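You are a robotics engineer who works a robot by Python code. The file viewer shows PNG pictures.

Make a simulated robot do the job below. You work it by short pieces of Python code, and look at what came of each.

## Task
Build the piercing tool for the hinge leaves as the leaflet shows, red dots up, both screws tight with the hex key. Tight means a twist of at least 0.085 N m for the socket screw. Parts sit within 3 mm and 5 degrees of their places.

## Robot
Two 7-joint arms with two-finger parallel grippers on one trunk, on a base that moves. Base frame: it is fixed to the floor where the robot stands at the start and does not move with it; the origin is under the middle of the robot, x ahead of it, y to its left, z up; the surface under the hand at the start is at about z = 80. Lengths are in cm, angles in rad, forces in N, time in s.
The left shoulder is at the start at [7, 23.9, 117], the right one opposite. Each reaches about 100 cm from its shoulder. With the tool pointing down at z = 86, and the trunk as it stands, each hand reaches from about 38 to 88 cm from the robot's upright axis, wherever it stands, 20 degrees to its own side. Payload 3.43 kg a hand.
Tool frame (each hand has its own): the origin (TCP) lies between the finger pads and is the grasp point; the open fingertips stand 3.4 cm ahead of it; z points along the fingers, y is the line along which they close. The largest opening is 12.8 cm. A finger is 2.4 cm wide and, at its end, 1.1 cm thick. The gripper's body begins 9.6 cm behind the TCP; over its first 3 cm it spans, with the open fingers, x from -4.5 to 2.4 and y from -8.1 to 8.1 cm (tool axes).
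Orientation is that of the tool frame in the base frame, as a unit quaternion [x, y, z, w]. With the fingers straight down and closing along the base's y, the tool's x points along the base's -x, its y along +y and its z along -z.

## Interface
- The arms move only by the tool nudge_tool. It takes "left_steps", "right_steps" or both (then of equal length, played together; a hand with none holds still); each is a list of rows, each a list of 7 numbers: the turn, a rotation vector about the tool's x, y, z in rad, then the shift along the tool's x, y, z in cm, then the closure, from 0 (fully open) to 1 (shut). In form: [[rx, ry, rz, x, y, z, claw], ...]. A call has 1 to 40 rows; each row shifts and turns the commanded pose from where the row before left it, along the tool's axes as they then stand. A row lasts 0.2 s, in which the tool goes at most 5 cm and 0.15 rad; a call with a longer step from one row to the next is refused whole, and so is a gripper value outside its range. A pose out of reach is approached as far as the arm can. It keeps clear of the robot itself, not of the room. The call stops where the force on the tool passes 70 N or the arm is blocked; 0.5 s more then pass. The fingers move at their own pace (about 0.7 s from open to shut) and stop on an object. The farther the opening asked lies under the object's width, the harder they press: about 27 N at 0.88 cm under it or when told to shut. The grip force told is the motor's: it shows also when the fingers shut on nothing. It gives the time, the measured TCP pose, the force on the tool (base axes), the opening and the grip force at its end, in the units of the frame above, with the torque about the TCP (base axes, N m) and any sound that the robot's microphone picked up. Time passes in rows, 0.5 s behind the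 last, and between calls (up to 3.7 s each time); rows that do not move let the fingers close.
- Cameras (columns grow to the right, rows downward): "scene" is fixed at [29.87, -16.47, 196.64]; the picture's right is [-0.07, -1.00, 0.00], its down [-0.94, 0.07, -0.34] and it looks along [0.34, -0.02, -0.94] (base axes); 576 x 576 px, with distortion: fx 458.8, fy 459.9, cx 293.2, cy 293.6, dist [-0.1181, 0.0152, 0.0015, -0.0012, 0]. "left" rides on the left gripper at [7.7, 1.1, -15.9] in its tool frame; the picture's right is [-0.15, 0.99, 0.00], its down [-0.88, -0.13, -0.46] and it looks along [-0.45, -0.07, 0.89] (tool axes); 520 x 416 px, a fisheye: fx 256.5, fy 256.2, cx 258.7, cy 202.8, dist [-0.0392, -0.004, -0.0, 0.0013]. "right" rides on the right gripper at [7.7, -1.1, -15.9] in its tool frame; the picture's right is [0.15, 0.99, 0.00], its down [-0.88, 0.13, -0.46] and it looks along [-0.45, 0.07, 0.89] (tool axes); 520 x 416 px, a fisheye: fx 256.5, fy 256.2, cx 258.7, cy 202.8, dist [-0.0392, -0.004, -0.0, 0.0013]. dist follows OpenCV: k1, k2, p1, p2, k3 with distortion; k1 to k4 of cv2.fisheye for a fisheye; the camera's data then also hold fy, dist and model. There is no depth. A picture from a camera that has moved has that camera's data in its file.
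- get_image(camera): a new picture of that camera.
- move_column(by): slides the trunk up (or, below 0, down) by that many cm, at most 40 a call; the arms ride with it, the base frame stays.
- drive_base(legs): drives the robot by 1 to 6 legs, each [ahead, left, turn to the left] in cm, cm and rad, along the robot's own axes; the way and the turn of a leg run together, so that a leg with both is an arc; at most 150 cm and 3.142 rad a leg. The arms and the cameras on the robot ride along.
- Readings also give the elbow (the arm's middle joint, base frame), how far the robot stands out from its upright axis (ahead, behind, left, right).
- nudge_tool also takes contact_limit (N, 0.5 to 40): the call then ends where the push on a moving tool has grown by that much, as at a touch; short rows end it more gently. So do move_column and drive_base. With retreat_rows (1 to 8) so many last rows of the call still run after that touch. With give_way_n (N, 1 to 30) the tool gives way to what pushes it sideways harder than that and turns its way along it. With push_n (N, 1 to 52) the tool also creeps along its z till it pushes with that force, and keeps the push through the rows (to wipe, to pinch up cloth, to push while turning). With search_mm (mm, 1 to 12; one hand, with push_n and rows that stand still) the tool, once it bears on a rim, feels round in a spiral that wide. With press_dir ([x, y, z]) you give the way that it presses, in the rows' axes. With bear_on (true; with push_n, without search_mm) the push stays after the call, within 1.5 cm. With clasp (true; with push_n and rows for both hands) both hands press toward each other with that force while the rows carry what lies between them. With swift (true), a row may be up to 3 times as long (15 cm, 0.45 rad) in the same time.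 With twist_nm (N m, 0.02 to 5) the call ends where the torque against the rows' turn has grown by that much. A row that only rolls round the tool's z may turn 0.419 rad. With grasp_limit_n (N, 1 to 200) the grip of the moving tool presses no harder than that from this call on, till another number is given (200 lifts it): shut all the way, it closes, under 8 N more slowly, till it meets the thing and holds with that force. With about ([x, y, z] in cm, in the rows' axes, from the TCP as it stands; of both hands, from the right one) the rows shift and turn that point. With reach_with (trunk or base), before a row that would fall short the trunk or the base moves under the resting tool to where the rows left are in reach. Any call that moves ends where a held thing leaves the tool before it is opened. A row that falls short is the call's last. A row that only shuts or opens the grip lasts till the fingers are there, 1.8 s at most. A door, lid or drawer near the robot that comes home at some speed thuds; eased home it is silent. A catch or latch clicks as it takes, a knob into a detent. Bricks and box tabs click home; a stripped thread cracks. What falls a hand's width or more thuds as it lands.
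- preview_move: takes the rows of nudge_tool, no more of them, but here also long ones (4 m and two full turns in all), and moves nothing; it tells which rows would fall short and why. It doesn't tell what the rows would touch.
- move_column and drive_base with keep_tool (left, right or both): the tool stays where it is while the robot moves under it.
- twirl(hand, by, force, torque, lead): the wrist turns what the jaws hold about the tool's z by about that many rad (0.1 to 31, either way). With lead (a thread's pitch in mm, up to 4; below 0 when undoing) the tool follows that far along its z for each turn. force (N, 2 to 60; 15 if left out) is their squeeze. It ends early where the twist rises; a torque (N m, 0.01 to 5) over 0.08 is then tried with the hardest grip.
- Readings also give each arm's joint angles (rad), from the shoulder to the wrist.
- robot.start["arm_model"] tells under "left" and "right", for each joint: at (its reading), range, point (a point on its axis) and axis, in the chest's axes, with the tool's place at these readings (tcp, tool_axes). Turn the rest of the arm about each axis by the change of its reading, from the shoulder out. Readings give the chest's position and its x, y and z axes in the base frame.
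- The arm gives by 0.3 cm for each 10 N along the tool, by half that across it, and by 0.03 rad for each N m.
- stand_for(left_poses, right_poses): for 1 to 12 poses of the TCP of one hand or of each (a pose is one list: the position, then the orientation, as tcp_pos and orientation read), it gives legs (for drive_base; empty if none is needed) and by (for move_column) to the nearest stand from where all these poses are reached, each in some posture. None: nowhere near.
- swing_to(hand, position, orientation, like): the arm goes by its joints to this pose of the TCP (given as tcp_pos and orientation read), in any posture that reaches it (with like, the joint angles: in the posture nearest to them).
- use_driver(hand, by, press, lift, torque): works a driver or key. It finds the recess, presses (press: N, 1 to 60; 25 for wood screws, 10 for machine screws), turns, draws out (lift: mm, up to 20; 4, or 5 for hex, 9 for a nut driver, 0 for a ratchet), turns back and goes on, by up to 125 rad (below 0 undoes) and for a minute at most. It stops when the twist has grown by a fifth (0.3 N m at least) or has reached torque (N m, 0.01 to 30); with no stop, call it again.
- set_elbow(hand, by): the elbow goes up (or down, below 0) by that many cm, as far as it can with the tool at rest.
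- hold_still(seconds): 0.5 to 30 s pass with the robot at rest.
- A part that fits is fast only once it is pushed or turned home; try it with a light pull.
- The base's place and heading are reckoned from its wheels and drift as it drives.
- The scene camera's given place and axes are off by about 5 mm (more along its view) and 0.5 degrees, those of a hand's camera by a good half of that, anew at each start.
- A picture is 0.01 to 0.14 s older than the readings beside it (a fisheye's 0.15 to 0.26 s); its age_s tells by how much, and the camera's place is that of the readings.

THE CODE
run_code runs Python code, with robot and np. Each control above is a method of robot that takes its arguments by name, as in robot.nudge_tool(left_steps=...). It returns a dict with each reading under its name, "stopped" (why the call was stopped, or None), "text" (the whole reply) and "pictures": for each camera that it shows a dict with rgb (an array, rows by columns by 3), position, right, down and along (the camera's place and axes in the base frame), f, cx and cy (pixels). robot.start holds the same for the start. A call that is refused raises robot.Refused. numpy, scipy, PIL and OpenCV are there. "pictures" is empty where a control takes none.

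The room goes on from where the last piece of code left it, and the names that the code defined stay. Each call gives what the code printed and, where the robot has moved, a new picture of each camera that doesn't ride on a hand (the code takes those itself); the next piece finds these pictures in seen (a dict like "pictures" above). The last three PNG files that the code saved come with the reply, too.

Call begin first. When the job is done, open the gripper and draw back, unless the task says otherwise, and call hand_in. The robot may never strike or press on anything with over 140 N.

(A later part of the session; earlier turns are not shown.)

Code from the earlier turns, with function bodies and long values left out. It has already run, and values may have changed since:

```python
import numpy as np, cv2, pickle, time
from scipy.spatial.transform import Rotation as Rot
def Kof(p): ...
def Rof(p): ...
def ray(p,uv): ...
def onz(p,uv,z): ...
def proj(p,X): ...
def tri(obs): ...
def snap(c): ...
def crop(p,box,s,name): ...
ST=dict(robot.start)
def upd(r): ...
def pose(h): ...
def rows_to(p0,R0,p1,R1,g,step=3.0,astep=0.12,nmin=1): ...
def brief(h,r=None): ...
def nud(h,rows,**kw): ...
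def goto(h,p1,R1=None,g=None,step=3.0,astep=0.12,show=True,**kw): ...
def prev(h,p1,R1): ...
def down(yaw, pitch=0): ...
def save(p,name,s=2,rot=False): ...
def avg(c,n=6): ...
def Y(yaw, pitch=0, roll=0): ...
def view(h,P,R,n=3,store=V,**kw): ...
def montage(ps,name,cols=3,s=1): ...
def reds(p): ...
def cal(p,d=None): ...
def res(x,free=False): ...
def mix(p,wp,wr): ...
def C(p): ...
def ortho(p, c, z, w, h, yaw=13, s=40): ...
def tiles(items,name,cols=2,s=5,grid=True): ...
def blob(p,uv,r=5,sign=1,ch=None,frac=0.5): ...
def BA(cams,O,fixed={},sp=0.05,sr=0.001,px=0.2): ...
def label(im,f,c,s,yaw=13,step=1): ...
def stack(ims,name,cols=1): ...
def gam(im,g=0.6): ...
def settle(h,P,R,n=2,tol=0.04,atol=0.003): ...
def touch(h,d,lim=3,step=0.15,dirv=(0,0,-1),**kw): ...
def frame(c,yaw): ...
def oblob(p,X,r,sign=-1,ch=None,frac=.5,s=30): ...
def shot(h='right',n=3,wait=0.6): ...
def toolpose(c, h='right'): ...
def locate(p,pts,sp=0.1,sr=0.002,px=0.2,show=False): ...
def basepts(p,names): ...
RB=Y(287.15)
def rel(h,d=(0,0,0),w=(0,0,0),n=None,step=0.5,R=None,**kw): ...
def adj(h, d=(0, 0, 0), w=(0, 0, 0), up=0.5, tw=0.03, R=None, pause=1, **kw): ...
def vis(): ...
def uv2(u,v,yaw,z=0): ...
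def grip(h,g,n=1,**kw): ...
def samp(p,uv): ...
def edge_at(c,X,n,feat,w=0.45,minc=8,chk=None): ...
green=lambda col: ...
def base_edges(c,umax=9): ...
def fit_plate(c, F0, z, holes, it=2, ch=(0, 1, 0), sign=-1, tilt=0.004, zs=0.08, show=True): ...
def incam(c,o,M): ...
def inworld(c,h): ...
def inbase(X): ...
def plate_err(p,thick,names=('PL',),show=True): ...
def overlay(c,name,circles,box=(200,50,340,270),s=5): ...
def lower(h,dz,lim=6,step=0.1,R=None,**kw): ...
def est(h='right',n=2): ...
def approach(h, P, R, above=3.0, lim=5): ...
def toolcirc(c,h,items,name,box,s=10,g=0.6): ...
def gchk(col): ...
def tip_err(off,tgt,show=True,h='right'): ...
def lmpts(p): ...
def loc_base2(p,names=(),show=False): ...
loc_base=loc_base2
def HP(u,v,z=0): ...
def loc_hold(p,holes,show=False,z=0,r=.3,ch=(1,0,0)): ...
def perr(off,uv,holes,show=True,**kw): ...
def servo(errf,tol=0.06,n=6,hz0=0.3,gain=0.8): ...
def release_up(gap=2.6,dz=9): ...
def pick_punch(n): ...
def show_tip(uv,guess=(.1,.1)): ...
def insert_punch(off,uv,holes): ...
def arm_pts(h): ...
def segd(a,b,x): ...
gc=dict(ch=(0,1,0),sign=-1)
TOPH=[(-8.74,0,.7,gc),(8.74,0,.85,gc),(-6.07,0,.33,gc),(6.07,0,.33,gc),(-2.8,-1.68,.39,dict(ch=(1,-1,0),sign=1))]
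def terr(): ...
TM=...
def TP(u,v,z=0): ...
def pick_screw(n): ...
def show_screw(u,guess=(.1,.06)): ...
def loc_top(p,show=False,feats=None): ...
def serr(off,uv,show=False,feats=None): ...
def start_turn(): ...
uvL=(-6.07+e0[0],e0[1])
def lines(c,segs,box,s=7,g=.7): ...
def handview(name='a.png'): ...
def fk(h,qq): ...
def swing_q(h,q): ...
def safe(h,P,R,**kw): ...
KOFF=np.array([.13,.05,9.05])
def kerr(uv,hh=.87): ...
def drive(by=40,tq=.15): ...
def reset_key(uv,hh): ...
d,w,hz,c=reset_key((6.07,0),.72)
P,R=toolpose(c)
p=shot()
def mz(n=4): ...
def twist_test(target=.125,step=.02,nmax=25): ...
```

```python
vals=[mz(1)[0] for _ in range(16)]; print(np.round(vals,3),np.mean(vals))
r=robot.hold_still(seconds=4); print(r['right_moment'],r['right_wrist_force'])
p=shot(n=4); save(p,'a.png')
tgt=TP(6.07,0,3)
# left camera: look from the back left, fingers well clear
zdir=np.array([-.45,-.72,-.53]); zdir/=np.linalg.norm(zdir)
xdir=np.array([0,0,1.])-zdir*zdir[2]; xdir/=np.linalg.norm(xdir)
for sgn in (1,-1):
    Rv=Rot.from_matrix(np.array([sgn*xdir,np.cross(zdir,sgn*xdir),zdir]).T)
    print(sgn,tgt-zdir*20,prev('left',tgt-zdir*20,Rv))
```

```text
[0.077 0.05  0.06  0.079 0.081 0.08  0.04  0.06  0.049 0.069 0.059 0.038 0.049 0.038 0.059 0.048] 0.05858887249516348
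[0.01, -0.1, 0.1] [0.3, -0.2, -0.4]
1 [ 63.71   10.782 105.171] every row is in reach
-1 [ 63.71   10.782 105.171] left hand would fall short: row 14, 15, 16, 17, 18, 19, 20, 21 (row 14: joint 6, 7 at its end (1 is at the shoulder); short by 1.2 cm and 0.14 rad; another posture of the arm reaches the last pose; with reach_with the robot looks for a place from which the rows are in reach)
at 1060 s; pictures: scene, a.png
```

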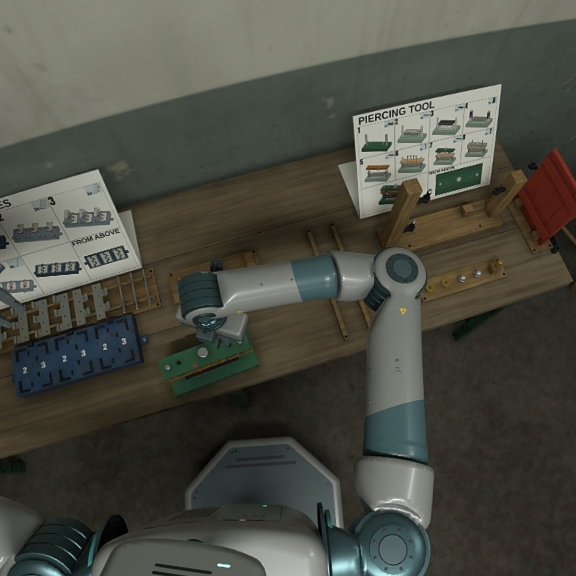

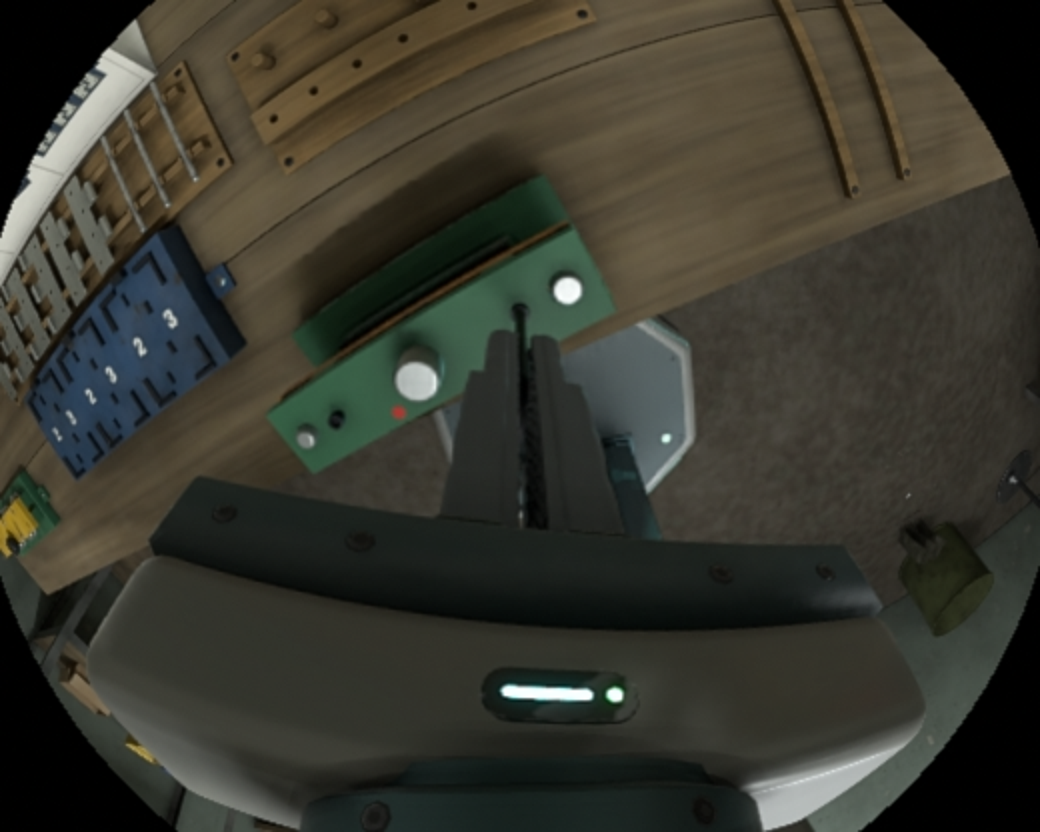

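```python
def look_R(zdir):
    zdir=np.array(zdir,float); zdir/=np.linalg.norm(zdir); xdir=np.array([0,0,1.])-zdir*zdir[2]; xdir/=np.linalg.norm(xdir)
    return Rot.from_matrix(np.array([xdir,np.cross(zdir,xdir),zdir]).T),zdir
Rv,zd=look_R([-.35,-.9,-.3])
Pv=TP(6.07,0,2.5)-zd*15+[0,0,0]
print(Pv,prev('left',Pv+[0,8,10],Rv))
safe('left',Pv+[0,8,10],Rv,g=0.0,step=2,astep=.1); print(ST['left_joint angles'],ST['left_elbow'])
brief('right')
p=shot('left'); save(p,'a.png')
print(prev('left',Pv,Rv))
```

```text
[59.91   9.745 98.53 ] every row is in reach
left t 1063.6 p [ 59.69  17.68 108.49] z [-0.345 -0.889 -0.3  ] yawx 68.74 F [-0.1, -0.7, -0.2] M [-0.01, -0.03, 0.0] gap 12.79 gf 0.1 stop None
[1.349, 1.065, -1.527, 1.663, -0.405, 1.306, -1.639] [38.13, 54.84, 121.05]
right t 1063.6 p [ 54.77  -3.34 100.97] z [-0.02  -0.009 -1.   ] yawx 159.13 F [0.5, 0.3, -0.7] M [-0.01, -0.08, 0.06] gap 0.46 gf 27.0 stop None
every row is in reach
at 1064 s; pictures: scene, a.png
```

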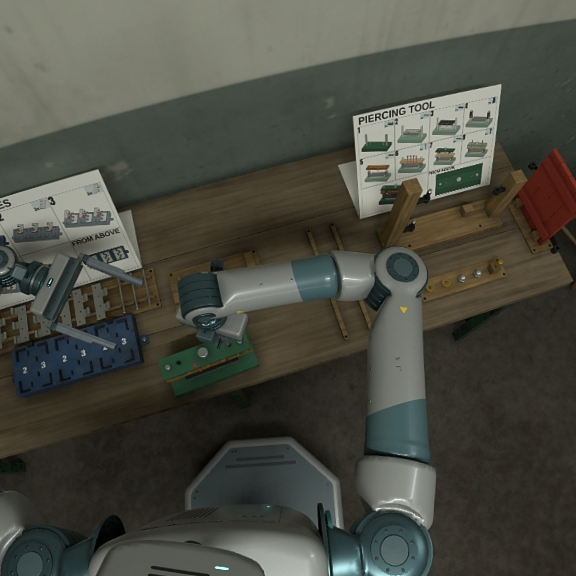

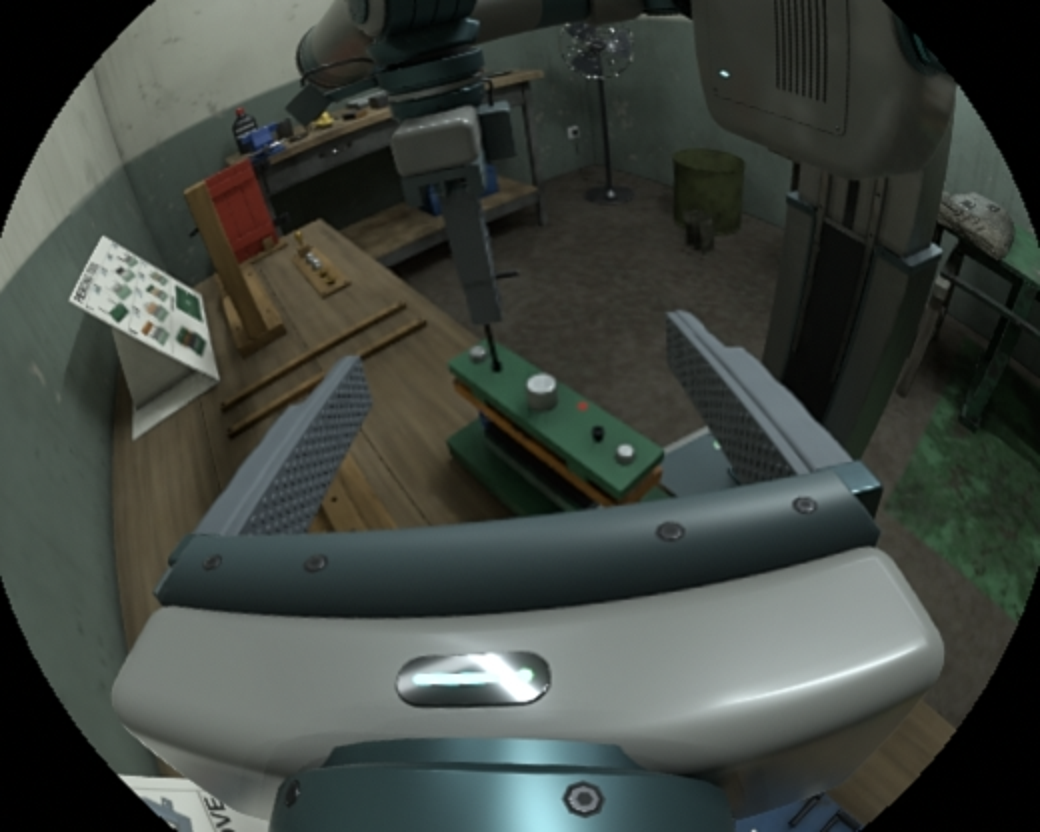

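```python
Rv,zd=look_R([-.35,-.9,-.2])
safe('left',[59.3,8.5,96.8],Rv,step=1,contact_limit=6)
def sideview(name='a.png',s=9):
    p=shot('left',n=6); c=C(p); ims=[]
    for u in (6.07,-6.07):
        uv=proj(c,TP(u,0,1.5))[0].astype(int); box=(uv[0]-35,uv[1]-30,uv[0]+35,uv[1]+30)
        ims.append(overlay(dict(c,rgb=gam(c['rgb'],.6)),None,[(TP(u,0,0),.45,'red'),(TP(u,0,.5),.45,'yellow')],box=box,s=s))
    stack(ims,name,2); return p
p=sideview(); save(p,'b.png'); crop(dict(p,rgb=gam(p['rgb'])),(200,70,320,200),7,'c.png')
```

```text
left t 1070.6 p [59.57  8.49 97.09] z [-0.36  -0.91  -0.204] yawx 68.22 F [0.4, 0.4, 0.2] M [0.05, 0.03, 0.02] gap 12.79 gf 0.0 stop None
at 1071 s; pictures: scene, a.png, b.png, c.png
```

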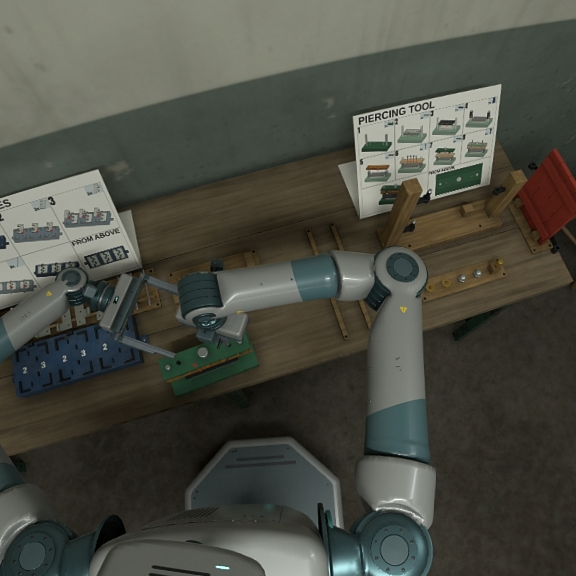

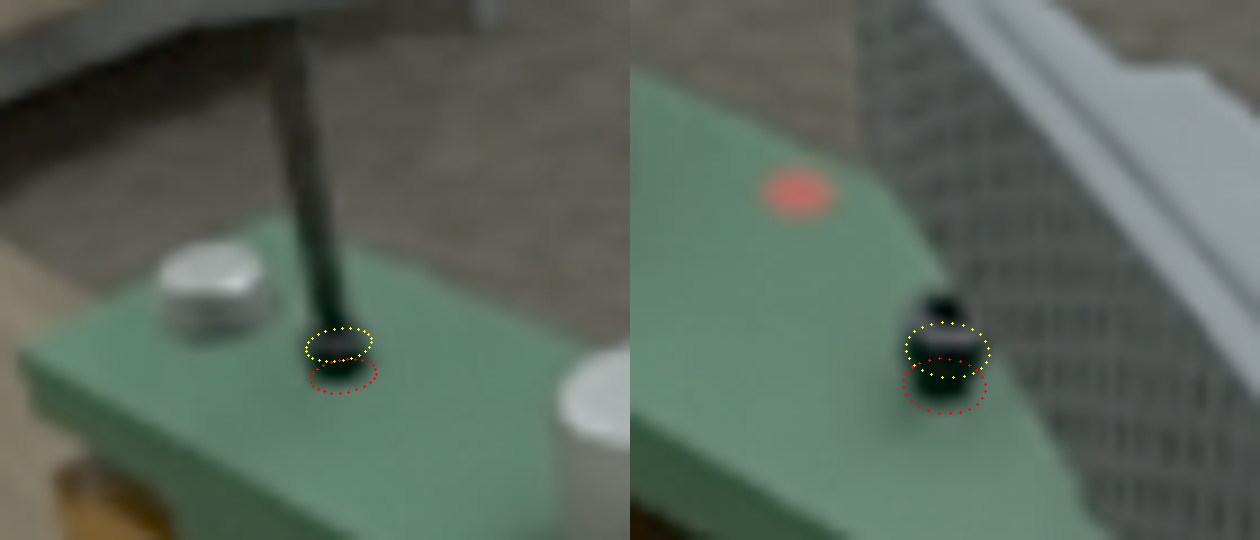

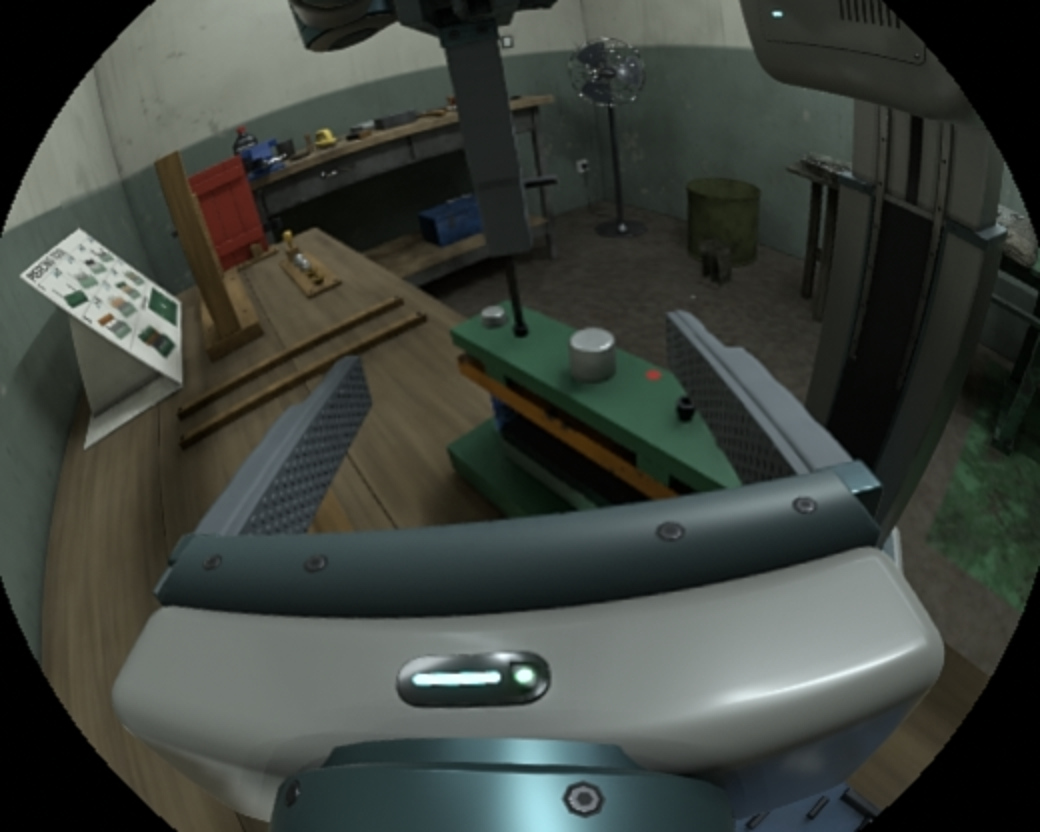

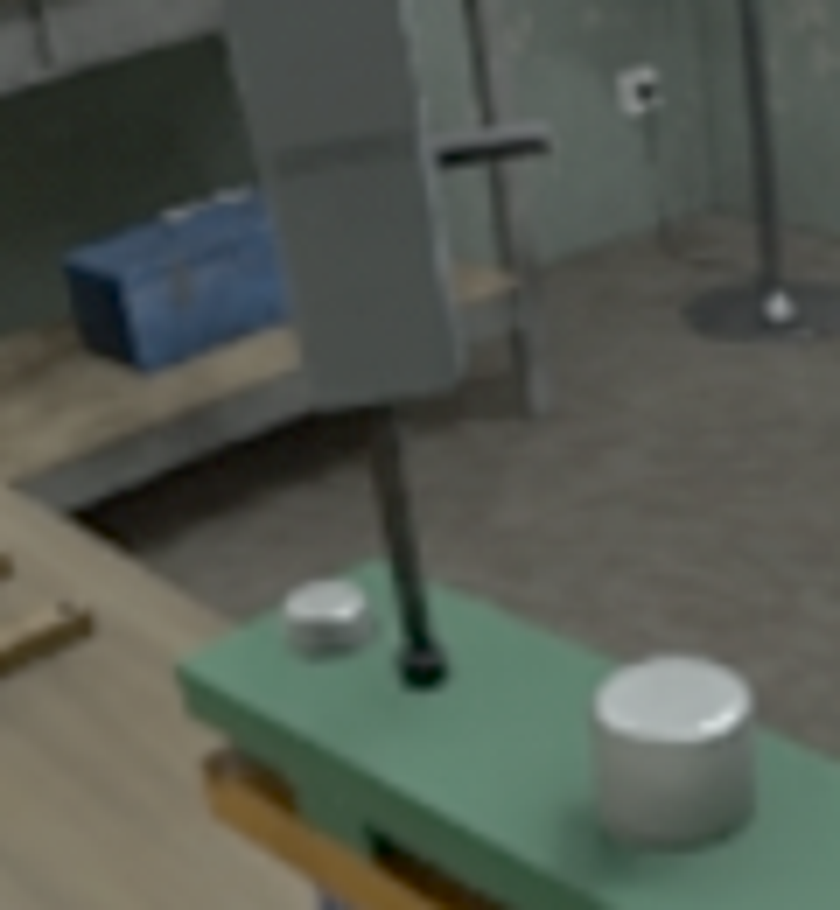

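```python
def mnow():
    v=np.array(ST['right_moment']+ST['right_wrist_force']); P,R=pose('right'); z=R.apply([0,0,1])
    return -(v[:3]-np.cross(R.apply(KOFF)/100,v[3:]))@z
def ramp(target=.14,step=.04,nmax=20):
    hist=[]
    for k in range(nmax):
        if ST['right_joint angles'][6]>2.88: print('joint end'); break
        r=nud('right',[[0,0,step/2,0,0,0,1]]*2,about=KOFF.tolist(),push_n=5); m1=mnow()
        hist.append(m1)
        print(k,'j7',ST['right_joint angles'][6],'Mz',round(m1,3),'F',ST['right_wrist_force'],'gap',ST['right_finger_gap'],'z',ST['right_tcp_pos'][2],r['stopped'],r['text'].split('chest axes')[1].split('\n')[1:])
        if len(hist)>=3 and np.mean(hist[-3:])>target: break
        if m1>.22: break
    return hist
h1=ramp()
```

```text
0 j7 2.138 Mz 0.222 F [0.5, -1.6, 7.4] gap 0.46 z 100.97 None []
at 1072 s; pictures: scene
```

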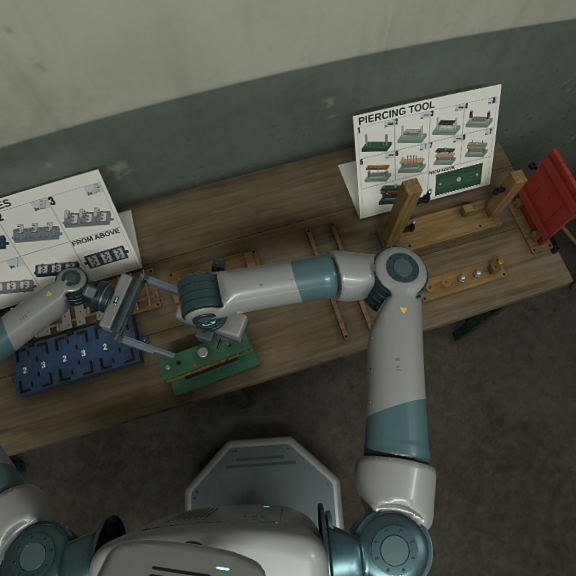

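```python
for k in range(12):
    upd(robot.hold_still(seconds=.5)); print(ST['t'],round(mnow(),3),ST['right_wrist_force'],ST['right_joint angles'][6])
```

```text
1072.5 0.139 [0.8, 0.0, 7.5] 2.142
1073.1 0.14 [0.2, -0.2, 7.2] 2.142
1073.6 0.113 [-1.1, -0.8, 7.1] 2.142
1074.1 0.122 [-0.5, 0.0, 5.7] 2.143
1074.6 0.101 [-0.4, -0.6, 7.0] 2.143
1075.2 0.101 [0.2, -1.3, 6.2] 2.143
1075.7 0.062 [0.4, -2.1, 6.1] 2.143
1076.2 0.081 [0.3, -0.7, 6.6] 2.143
1076.7 0.04 [-0.2, 0.0, 6.4] 2.143
1077.2 0.091 [-0.6, -0.7, 6.8] 2.145
1077.8 0.051 [-0.8, -0.4, 6.1] 2.145
1078.3 0.041 [-0.7, -0.2, 6.2] 2.145
at 1078 s; pictures: scene
```

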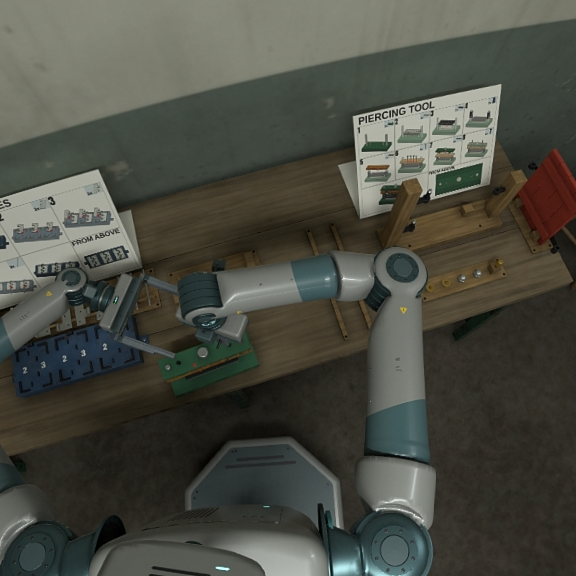

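```python
safe('left',[60,22,108],Rv,step=1.5,show=False)
safe('left',[56,34,116],Y(60),step=2,astep=.1)
nud('right',[[0,0,-.02,0,0,0,1]],about=KOFF.tolist())
r=nud('right',[[0,0,0,0,0,-.15,1]]*10,contact_limit=12); brief('right')
rel('right',(0,0,3),step=1)
dq=-0.1-ST['right_joint angles'][6]; n=int(np.ceil(abs(dq)/.3)); nud('right',[[0,0,dq/n,0,0,0,1]]*n)
safe('right',TP(-6.07,0,14.5),RB,step=1.5)
p=shot(n=4); c=loc_base(p,(),True)
b=oblob(c,TP(-6.07,0,.87),.45,ch=(0,1,0)); print(TM.T@(b[0]-TP(-6.07,0,.87)),b[1])
P,R=toolpose(c); print(TM.T@(P+R.apply(KOFF)-TP(-6.07,0)))
overlay(dict(c,rgb=gam(c['rgb'],.7)),'a.png',[(TP(*uvL,.87),.43,'red'),(P+R.apply(KOFF),.23,'yellow')],box=(240,125,285,175),s=18); save(p,'b.png')
```

```text
left t 1085.2 p [ 55.88  33.95 116.06] z [ 0.003 -0.005 -1.   ] yawx 60.41 F [-0.4, 0.7, 0.5] M [0.02, -0.01, 0.01] gap 12.79 gf 0.0 stop None
right t 1088.0 p [ 54.67  -3.45 102.2 ] z [-0.02  -0.008 -1.   ] yawx 157.85 F [0.3, 0.0, -0.2] M [-0.01, 0.03, -0.02] gap 0.46 gf 26.7 stop None
right t 1093.4 p [ 50.86   7.89 106.22] z [ 0.004  0.002 -1.   ] yawx -72.69 F [-0.1, -0.5, 0.4] M [0.03, -0.01, 0.03] gap 0.46 gf 26.8 stop None
edges {'L': 23, 'R': 2, 'F': 39, 'B': 17} sd 0.033 pts [ 0.4 -0.3  0.3 -0.2  0.3 -0.4  0.3  0.1] e [-0.112  0.077  0.117  0.     0.001  0.001]
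[-0.035  0.094 -0.   ] 1.000100193940454
[-0.032 -0.288  5.493]
at 1094 s; pictures: scene, a.png, b.png
```

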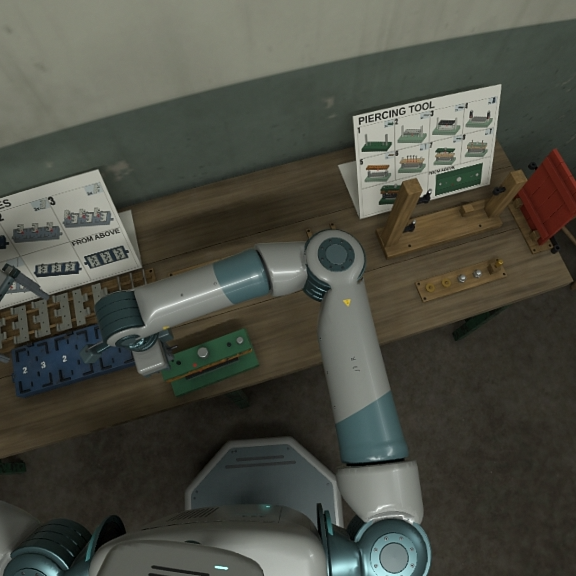

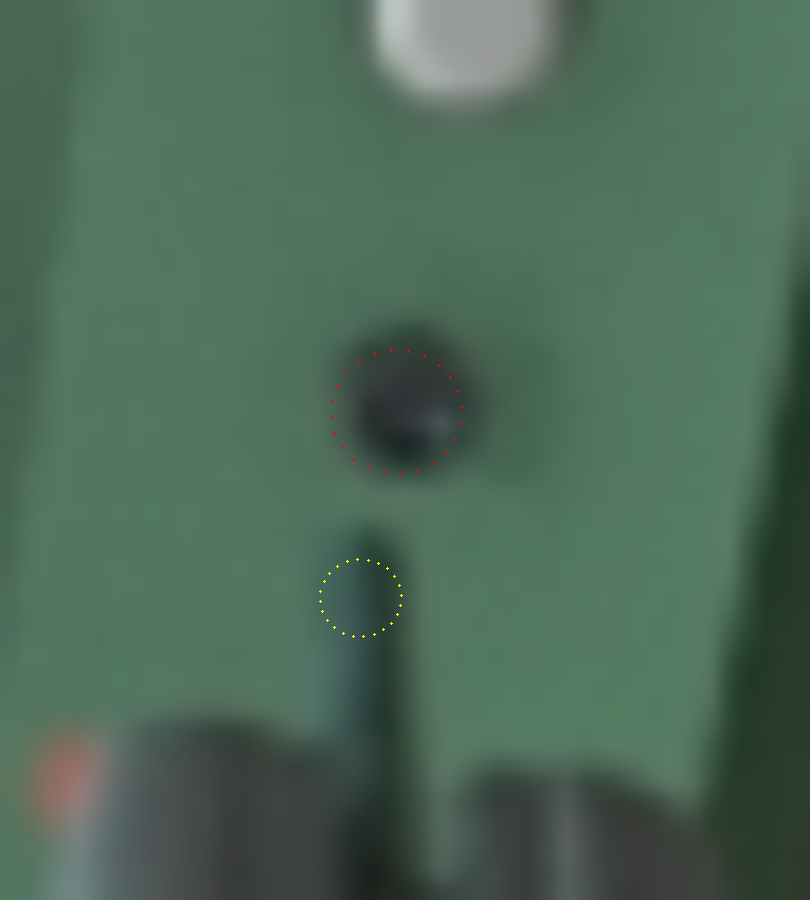

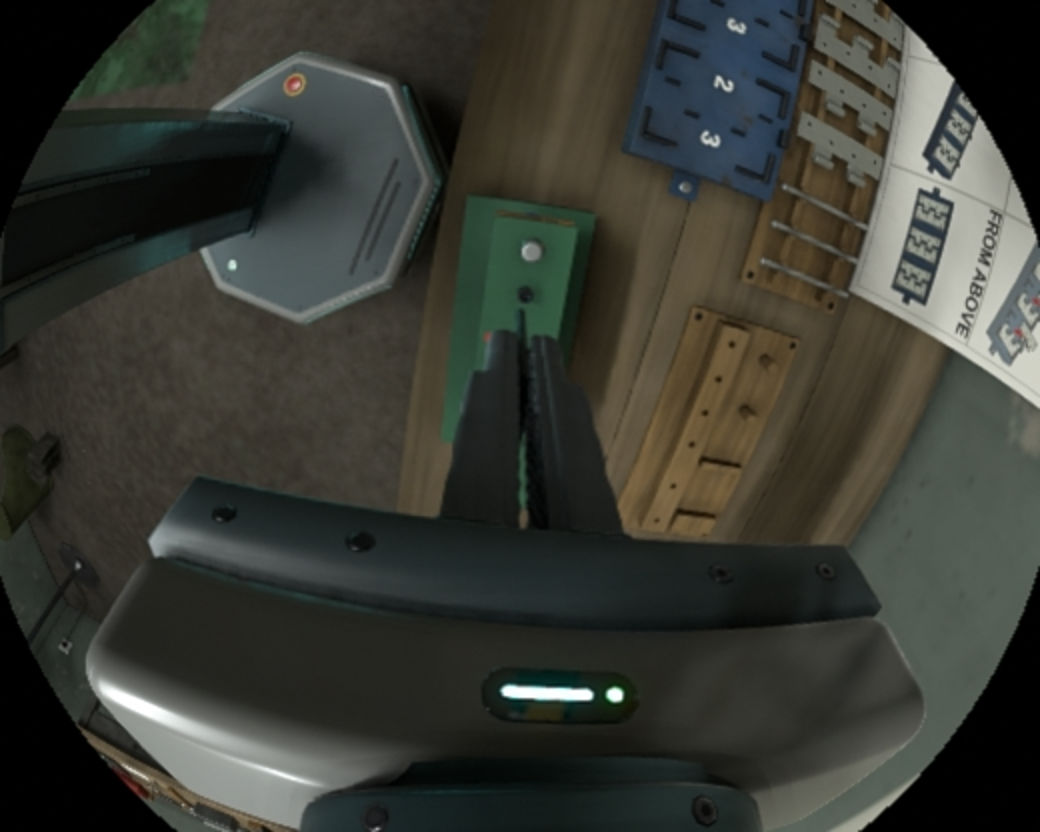

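```python
KOFF=np.array([.25,.04,9.05]); uvL2=(-6.04,0.05)
def kerr(uv,hh=.87):
    d,w,hz,c=serr(KOFF,uv,feats=[TOPH[4]] if uv[0]>0 else [(0,99,.3,gc)]); return d,w,hz-hh,c
d,w,hz,c=kerr(uvL2)
rel('right',d+[0,0,1.2-hz],w*.6,R=RB,step=.5)
d,w,hz,c=servo(lambda: kerr(uvL2),tol=.07,hz0=.5)
P,R=toolpose(c)
overlay(dict(c,rgb=gam(c['rgb'],.7)),'a.png',[(TP(*uvL2,.87),.43,'red'),(P+R.apply(KOFF),.23,'yellow')],box=(240,135,285,180),s=18)
r=drive()
p=shot(); save(p,'b.png')
```

```text
tip - hole [-0.19  -0.359  5.541] tilt [-0.001  0.002  0.   ] F [-0.1, 1.1, -1.0] M [-0.03, 0.02, 0.0]
tip - hole [-0.067  0.127  1.848] tilt [-0.     0.004  0.   ] F [0.0, -0.5, 0.2] M [0.04, 0.0, 0.02]
tip - hole [-0.035  0.019  1.46 ] tilt [0.    0.004 0.   ] F [-0.5, 0.2, -0.4] M [0.02, 0.01, 0.01]
dt 57.700000000000045 turned: 9.338
right t 1155.7 p [ 51.21   8.14 102.1 ] z [-0.031  0.008 -0.999] yawx 157.85 F [0.4, -0.6, 0.2] M [0.0, 0.03, -0.04] gap 0.46 gf 27.0 stop None
at 1156 s; pictures: scene, a.png, b.png
```

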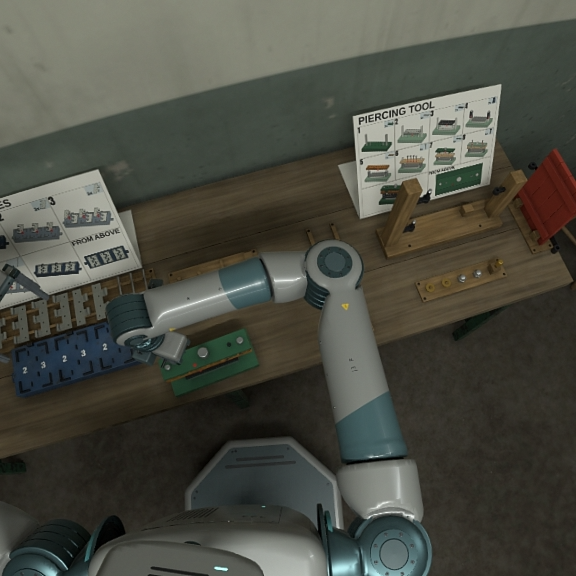

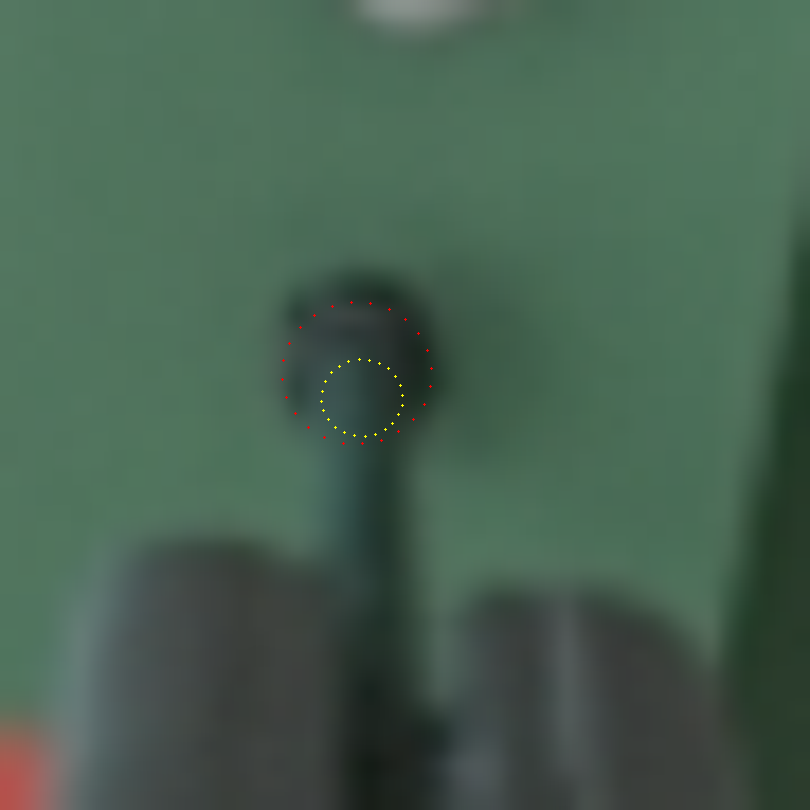

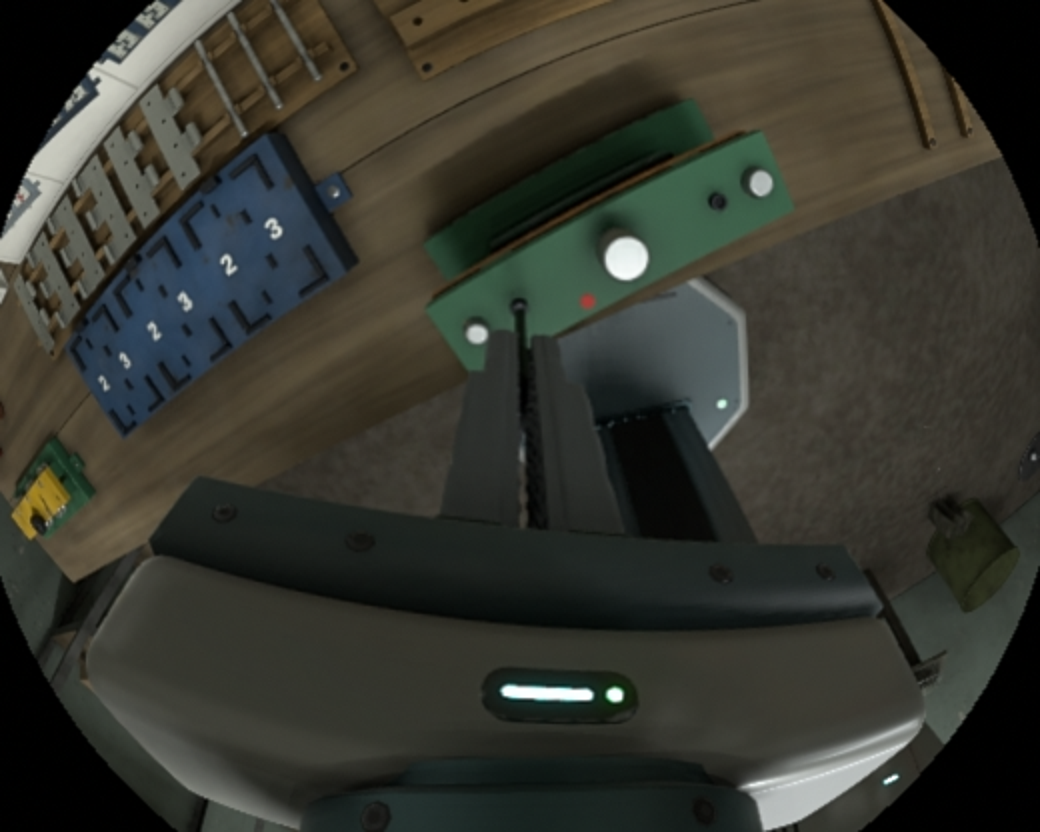

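```python
d,w,hz,c=reset_key(uvL2,.72)
P,R=toolpose(c)
overlay(dict(c,rgb=gam(c['rgb'],.7)),'a.png',[(TP(*uvL2,.72),.43,'red'),(P+R.apply(KOFF),.23,'yellow')],box=(240,135,285,180),s=18)
r=drive()
p=shot(); save(p,'b.png'); print(ST['right_joint angles'])
```

```text
tip - hole [-0.319 -0.129  2.874] tilt [-0.003  0.     0.   ] F [-0.2, -0.2, 0.5] M [0.01, -0.03, 0.01]
tip - hole [ 0.07  -0.131  1.395] tilt [-0.003  0.     0.   ] F [-1.0, -0.1, 0.4] M [0.01, -0.04, -0.03]
tip - hole [-0.017 -0.01   1.213] tilt [-0.003  0.     0.   ] F [-0.2, -0.1, -0.3] M [-0.01, -0.01, -0.01]
dt 49.799999999999955 turned: 5.114
right t 1214.1 p [ 51.17   8.26 101.62] z [-0.027  0.008 -1.   ] yawx 153.04 F [0.5, -0.4, 0.0] M [-0.03, 0.01, -0.01] gap 0.46 gf 26.8 stop None
[1.468, -0.009, -1.489, 1.859, -1.627, 1.662, 2.332]
at 1215 s; pictures: scene, a.png, b.png
```

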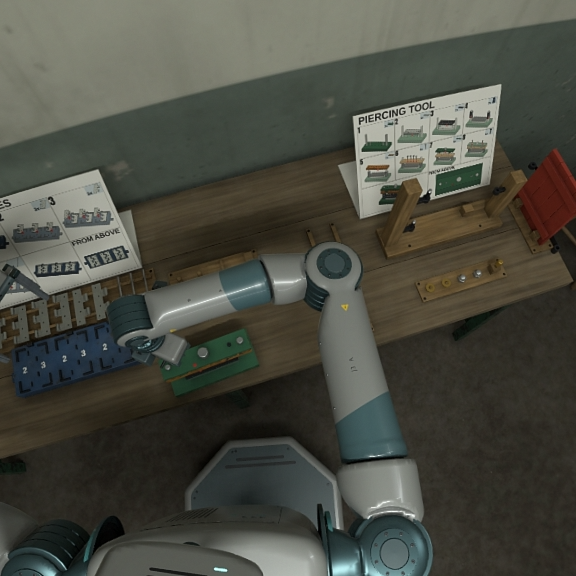

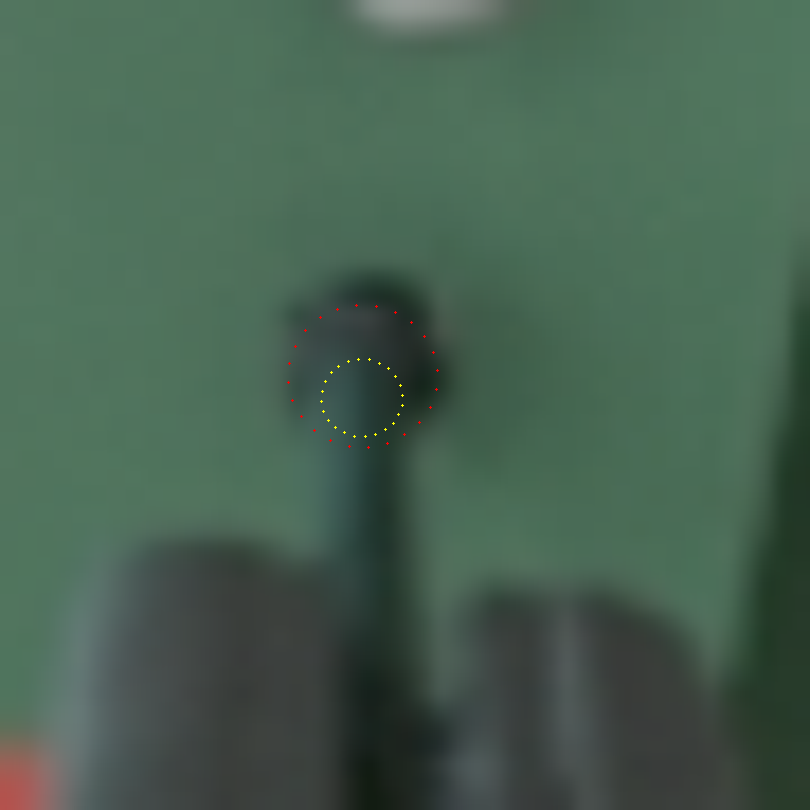

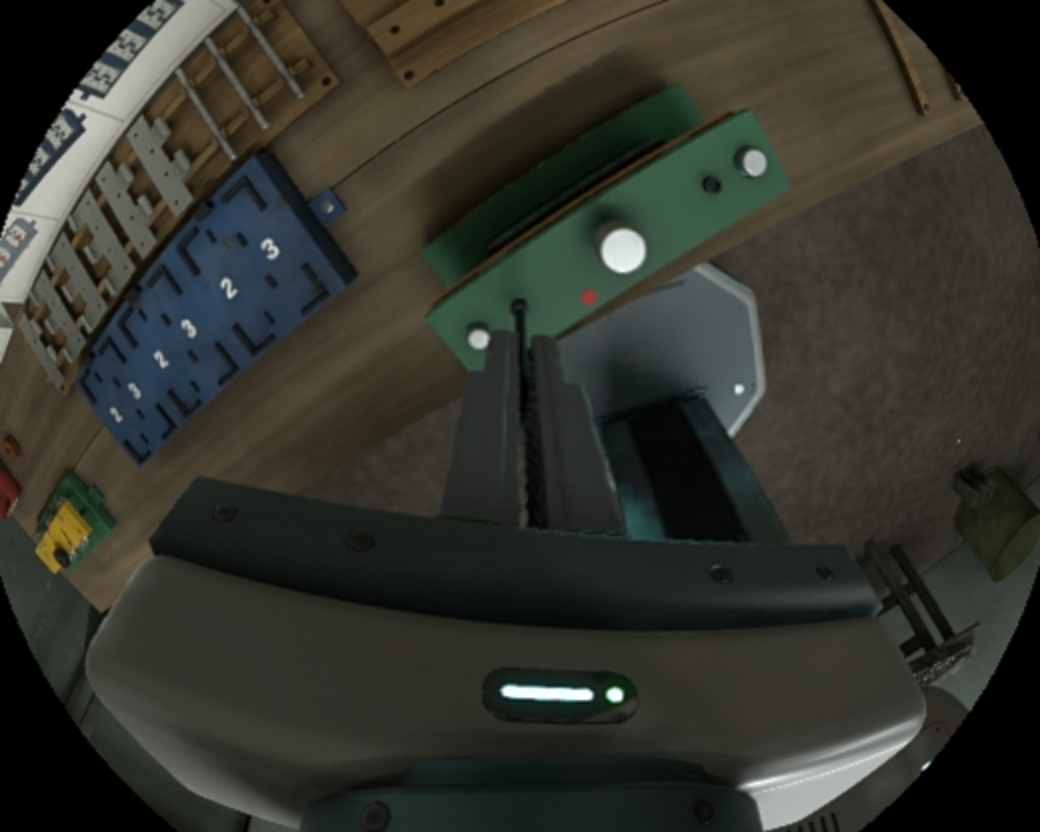

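```python
d,w,hz,c=reset_key(uvL2,.62)
r=drive()
p=shot(); save(p,'b.png'); print(ST['right_joint angles'])
```

```text
tip - hole [-0.281 -0.237  2.532] tilt [-0.003  0.007  0.   ] F [0.4, -0.6, -0.9] M [-0.01, -0.03, 0.02]
tip - hole [-0.015 -0.004  1.196] tilt [-0.004  0.006  0.   ] F [-0.2, 0.7, -0.6] M [-0.03, -0.04, 0.0]
dt 25.399999999999864 turned: 4.416
stopped: the twist has grown
right t 1247.1 p [ 51.25   8.18 100.9 ] z [-0.03   0.001 -1.   ] yawx 167.37 F [-1.5, 0.1, -0.5] M [-0.01, 0.01, 0.0] gap 0.46 gf 27.3 stop the twist has grown
[1.442, -0.012, -1.482, 1.855, -1.648, 1.682, 2.077]
at 1248 s; pictures: scene, b.png
```

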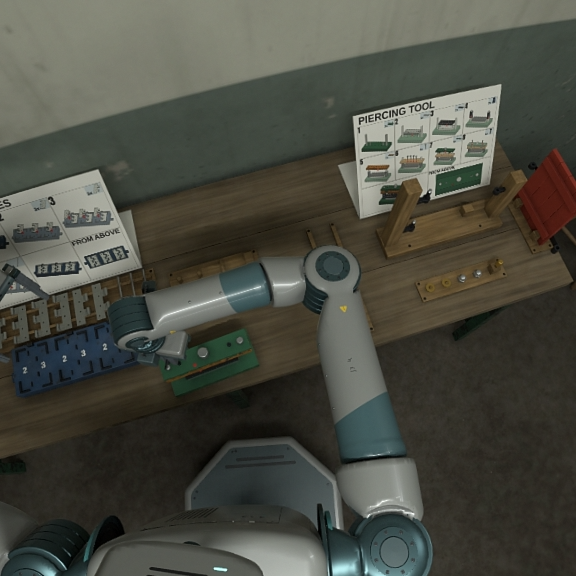

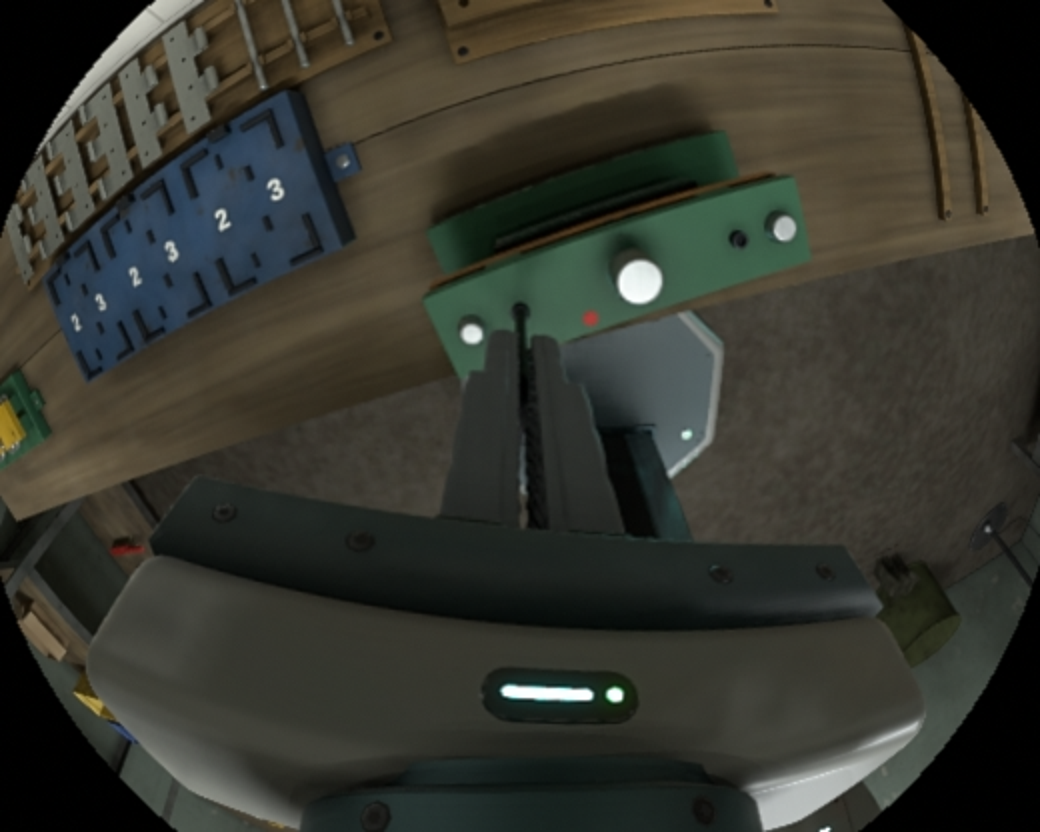

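```python
h2=ramp(target=.175,step=.04,nmax=14)
```

```text
0 j7 2.115 Mz 0.039 F [-0.3, 0.3, 6.2] gap 0.46 z 100.9 None []
1 j7 2.154 Mz 0.16 F [-0.3, -0.3, 4.2] gap 0.46 z 100.9 None []
2 j7 2.201 Mz 0.142 F [-0.5, -1.0, 4.3] gap 0.46 z 101.0 None []
3 j7 2.234 Mz 0.164 F [-1.4, -1.6, 4.6] gap 0.46 z 101.0 None []
4 j7 2.274 Mz 0.174 F [-1.2, -1.1, 4.5] gap 0.46 z 101.0 None []
5 j7 2.32 Mz 0.173 F [-1.0, -0.5, 5.1] gap 0.46 z 101.0 None []
6 j7 2.353 Mz 0.171 F [-0.5, -0.7, 5.4] gap 0.47 z 101.0 None []
7 j7 2.388 Mz 0.225 F [-2.1, -0.4, 4.7] gap 0.47 z 100.81 None []
at 1254 s; pictures: scene
```

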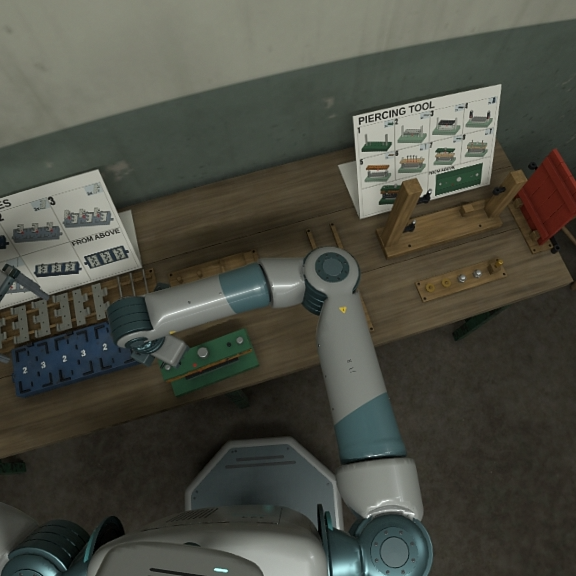

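```python
nud('right',[[0,0,-.02,0,0,0,1]],about=KOFF.tolist())
r=nud('right',[[0,0,0,0,0,-.15,1]]*10,contact_limit=12); brief('right')
rel('right',(0,0,3),step=1)
dq=-0.1-ST['right_joint angles'][6]; n=int(np.ceil(abs(dq)/.3)); nud('right',[[0,0,dq/n,0,0,0,1]]*n)
safe('right',TP(6.07,0,14.5),RB,step=1.5)
d,w,hz,c=kerr((6.07,0),.55); P,R=toolpose(c)
overlay(dict(c,rgb=gam(c['rgb'],.7)),'a.png',[(TP(6.07,0,.55),.43,'red'),(P+R.apply(KOFF),.23,'yellow')],box=(240,125,285,175),s=18)
rel('right',d+[0,0,1.2-hz],w*.6,R=RB,step=.5)
d,w,hz,c=servo(lambda: kerr((6.07,0),.55),tol=.07,hz0=.5)
r=drive(by=2.5,tq=.13)
```

```text
right t 1256.6 p [ 51.16   8.29 101.03] z [-0.033  0.    -0.999] yawx 150.3 F [-0.6, -0.5, 1.9] M [-0.03, 0.02, 0.03] gap 0.46 gf 26.6 stop stopped in row 7 (right hand): the force on the tool changed by as much as was asked; the commanded pose now lies on the row's line, as far along as the tool got
right t 1262.4 p [ 54.9   -3.44 106.22] z [-0.007  0.    -1.   ] yawx -72.59 F [-0.5, 0.0, -0.1] M [-0.01, -0.02, 0.03] gap 0.46 gf 27.1 stop None
tip - hole [-0.368  0.086  5.586] tilt [ 0.001 -0.005  0.   ] F [-0.8, 0.0, -0.1] M [0.01, 0.03, 0.02]
tip - hole [ 0.099 -0.064  1.662] tilt [-0.006  0.003  0.   ] F [-0.7, 0.2, -0.1] M [0.03, -0.01, 0.02]
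tip - hole [ 0.03  -0.02   1.012] tilt [-0.006  0.003  0.   ] F [0.9, -0.2, -0.5] M [0.02, -0.01, -0.01]
dt 17.700000000000045 turned: 0.052
stopped: the twist has grown
right t 1284.5 p [ 54.71  -3.59 100.89] z [ 0.014 -0.026 -1.   ] yawx -85.87 F [-0.2, 0.0, 0.2] M [-0.04, 0.08, 0.0] gap 0.46 gf 27.2 stop the twist has grown
at 1285 s; pictures: scene, a.png
```

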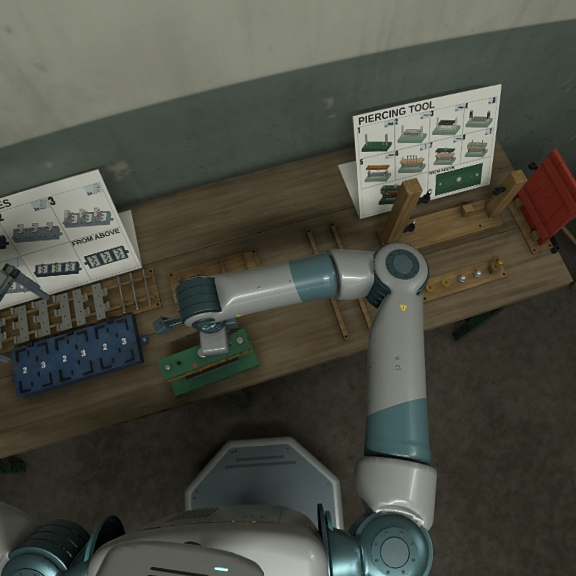

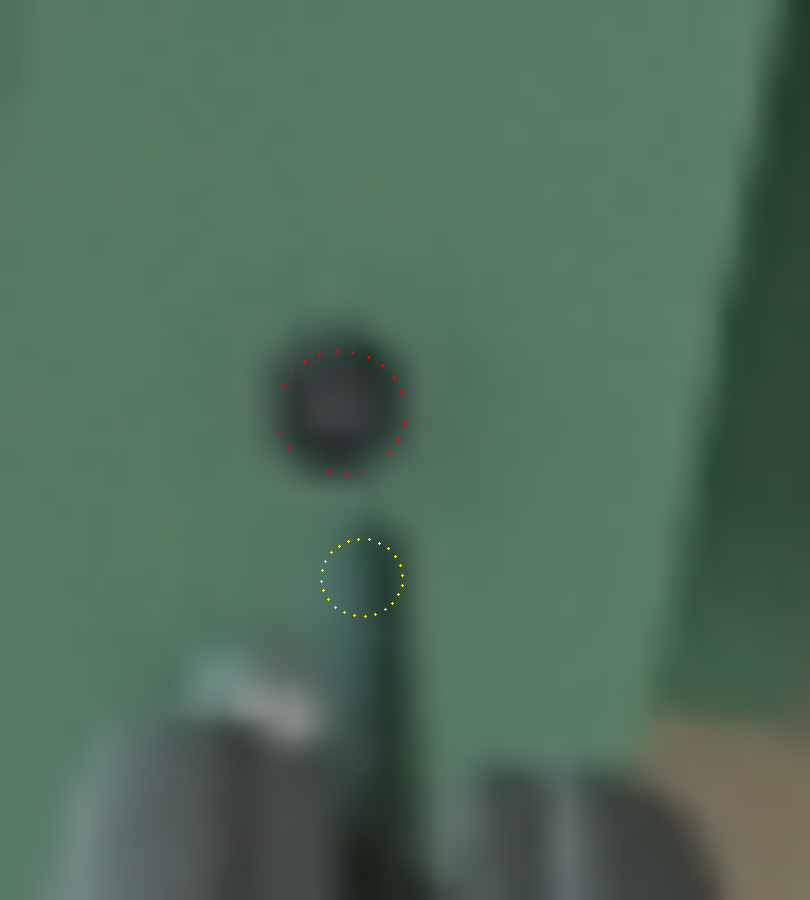

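```python
P,R=pose('right'); kd_=R.apply([.025,0,1]); w=np.cross(kd_,[0,0,-1.]); wt=R.inv().apply(w)
r=nud('right',[[wt[0]/3,wt[1]/3,-.005,0,0,0,1]]*3,about=KOFF.tolist()); brief('right')
r=rel('right',(0,0,1.2),step=.1,contact_limit=10); brief('right')
if not r['stopped']:
    rel('right',(0,0,5),step=1); safe('right',TP(0,0,17),RB,step=1.5)
    p=shot(n=4); save(p,'a.png'); c=loc_top(p,True,[TOPH[4]])
```

```text
right t 1285.5 p [ 54.82  -3.59 100.8 ] z [ 0.002 -0.024 -1.   ] yawx -85.06 F [0.4, -1.0, -0.4] M [-0.06, 0.07, -0.02] gap 0.46 gf 26.6 stop None
right t 1288.3 p [ 54.75  -3.62 102.22] z [ 0.01  -0.025 -1.   ] yawx -85.06 F [-0.1, 0.5, -0.8] M [-0.01, 0.0, 0.0] gap 0.46 gf 26.9 stop None
right t 1291.3 p [ 52.92   2.11 108.78] z [ 0.    -0.003 -1.   ] yawx -72.85 F [-0.1, -1.0, 0.3] M [0.0, -0.02, 0.01] gap 0.46 gf 26.7 stop None
feats 1 [[-0.011, 0.069, 0.0]]
at 1292 s; pictures: scene, a.png
```

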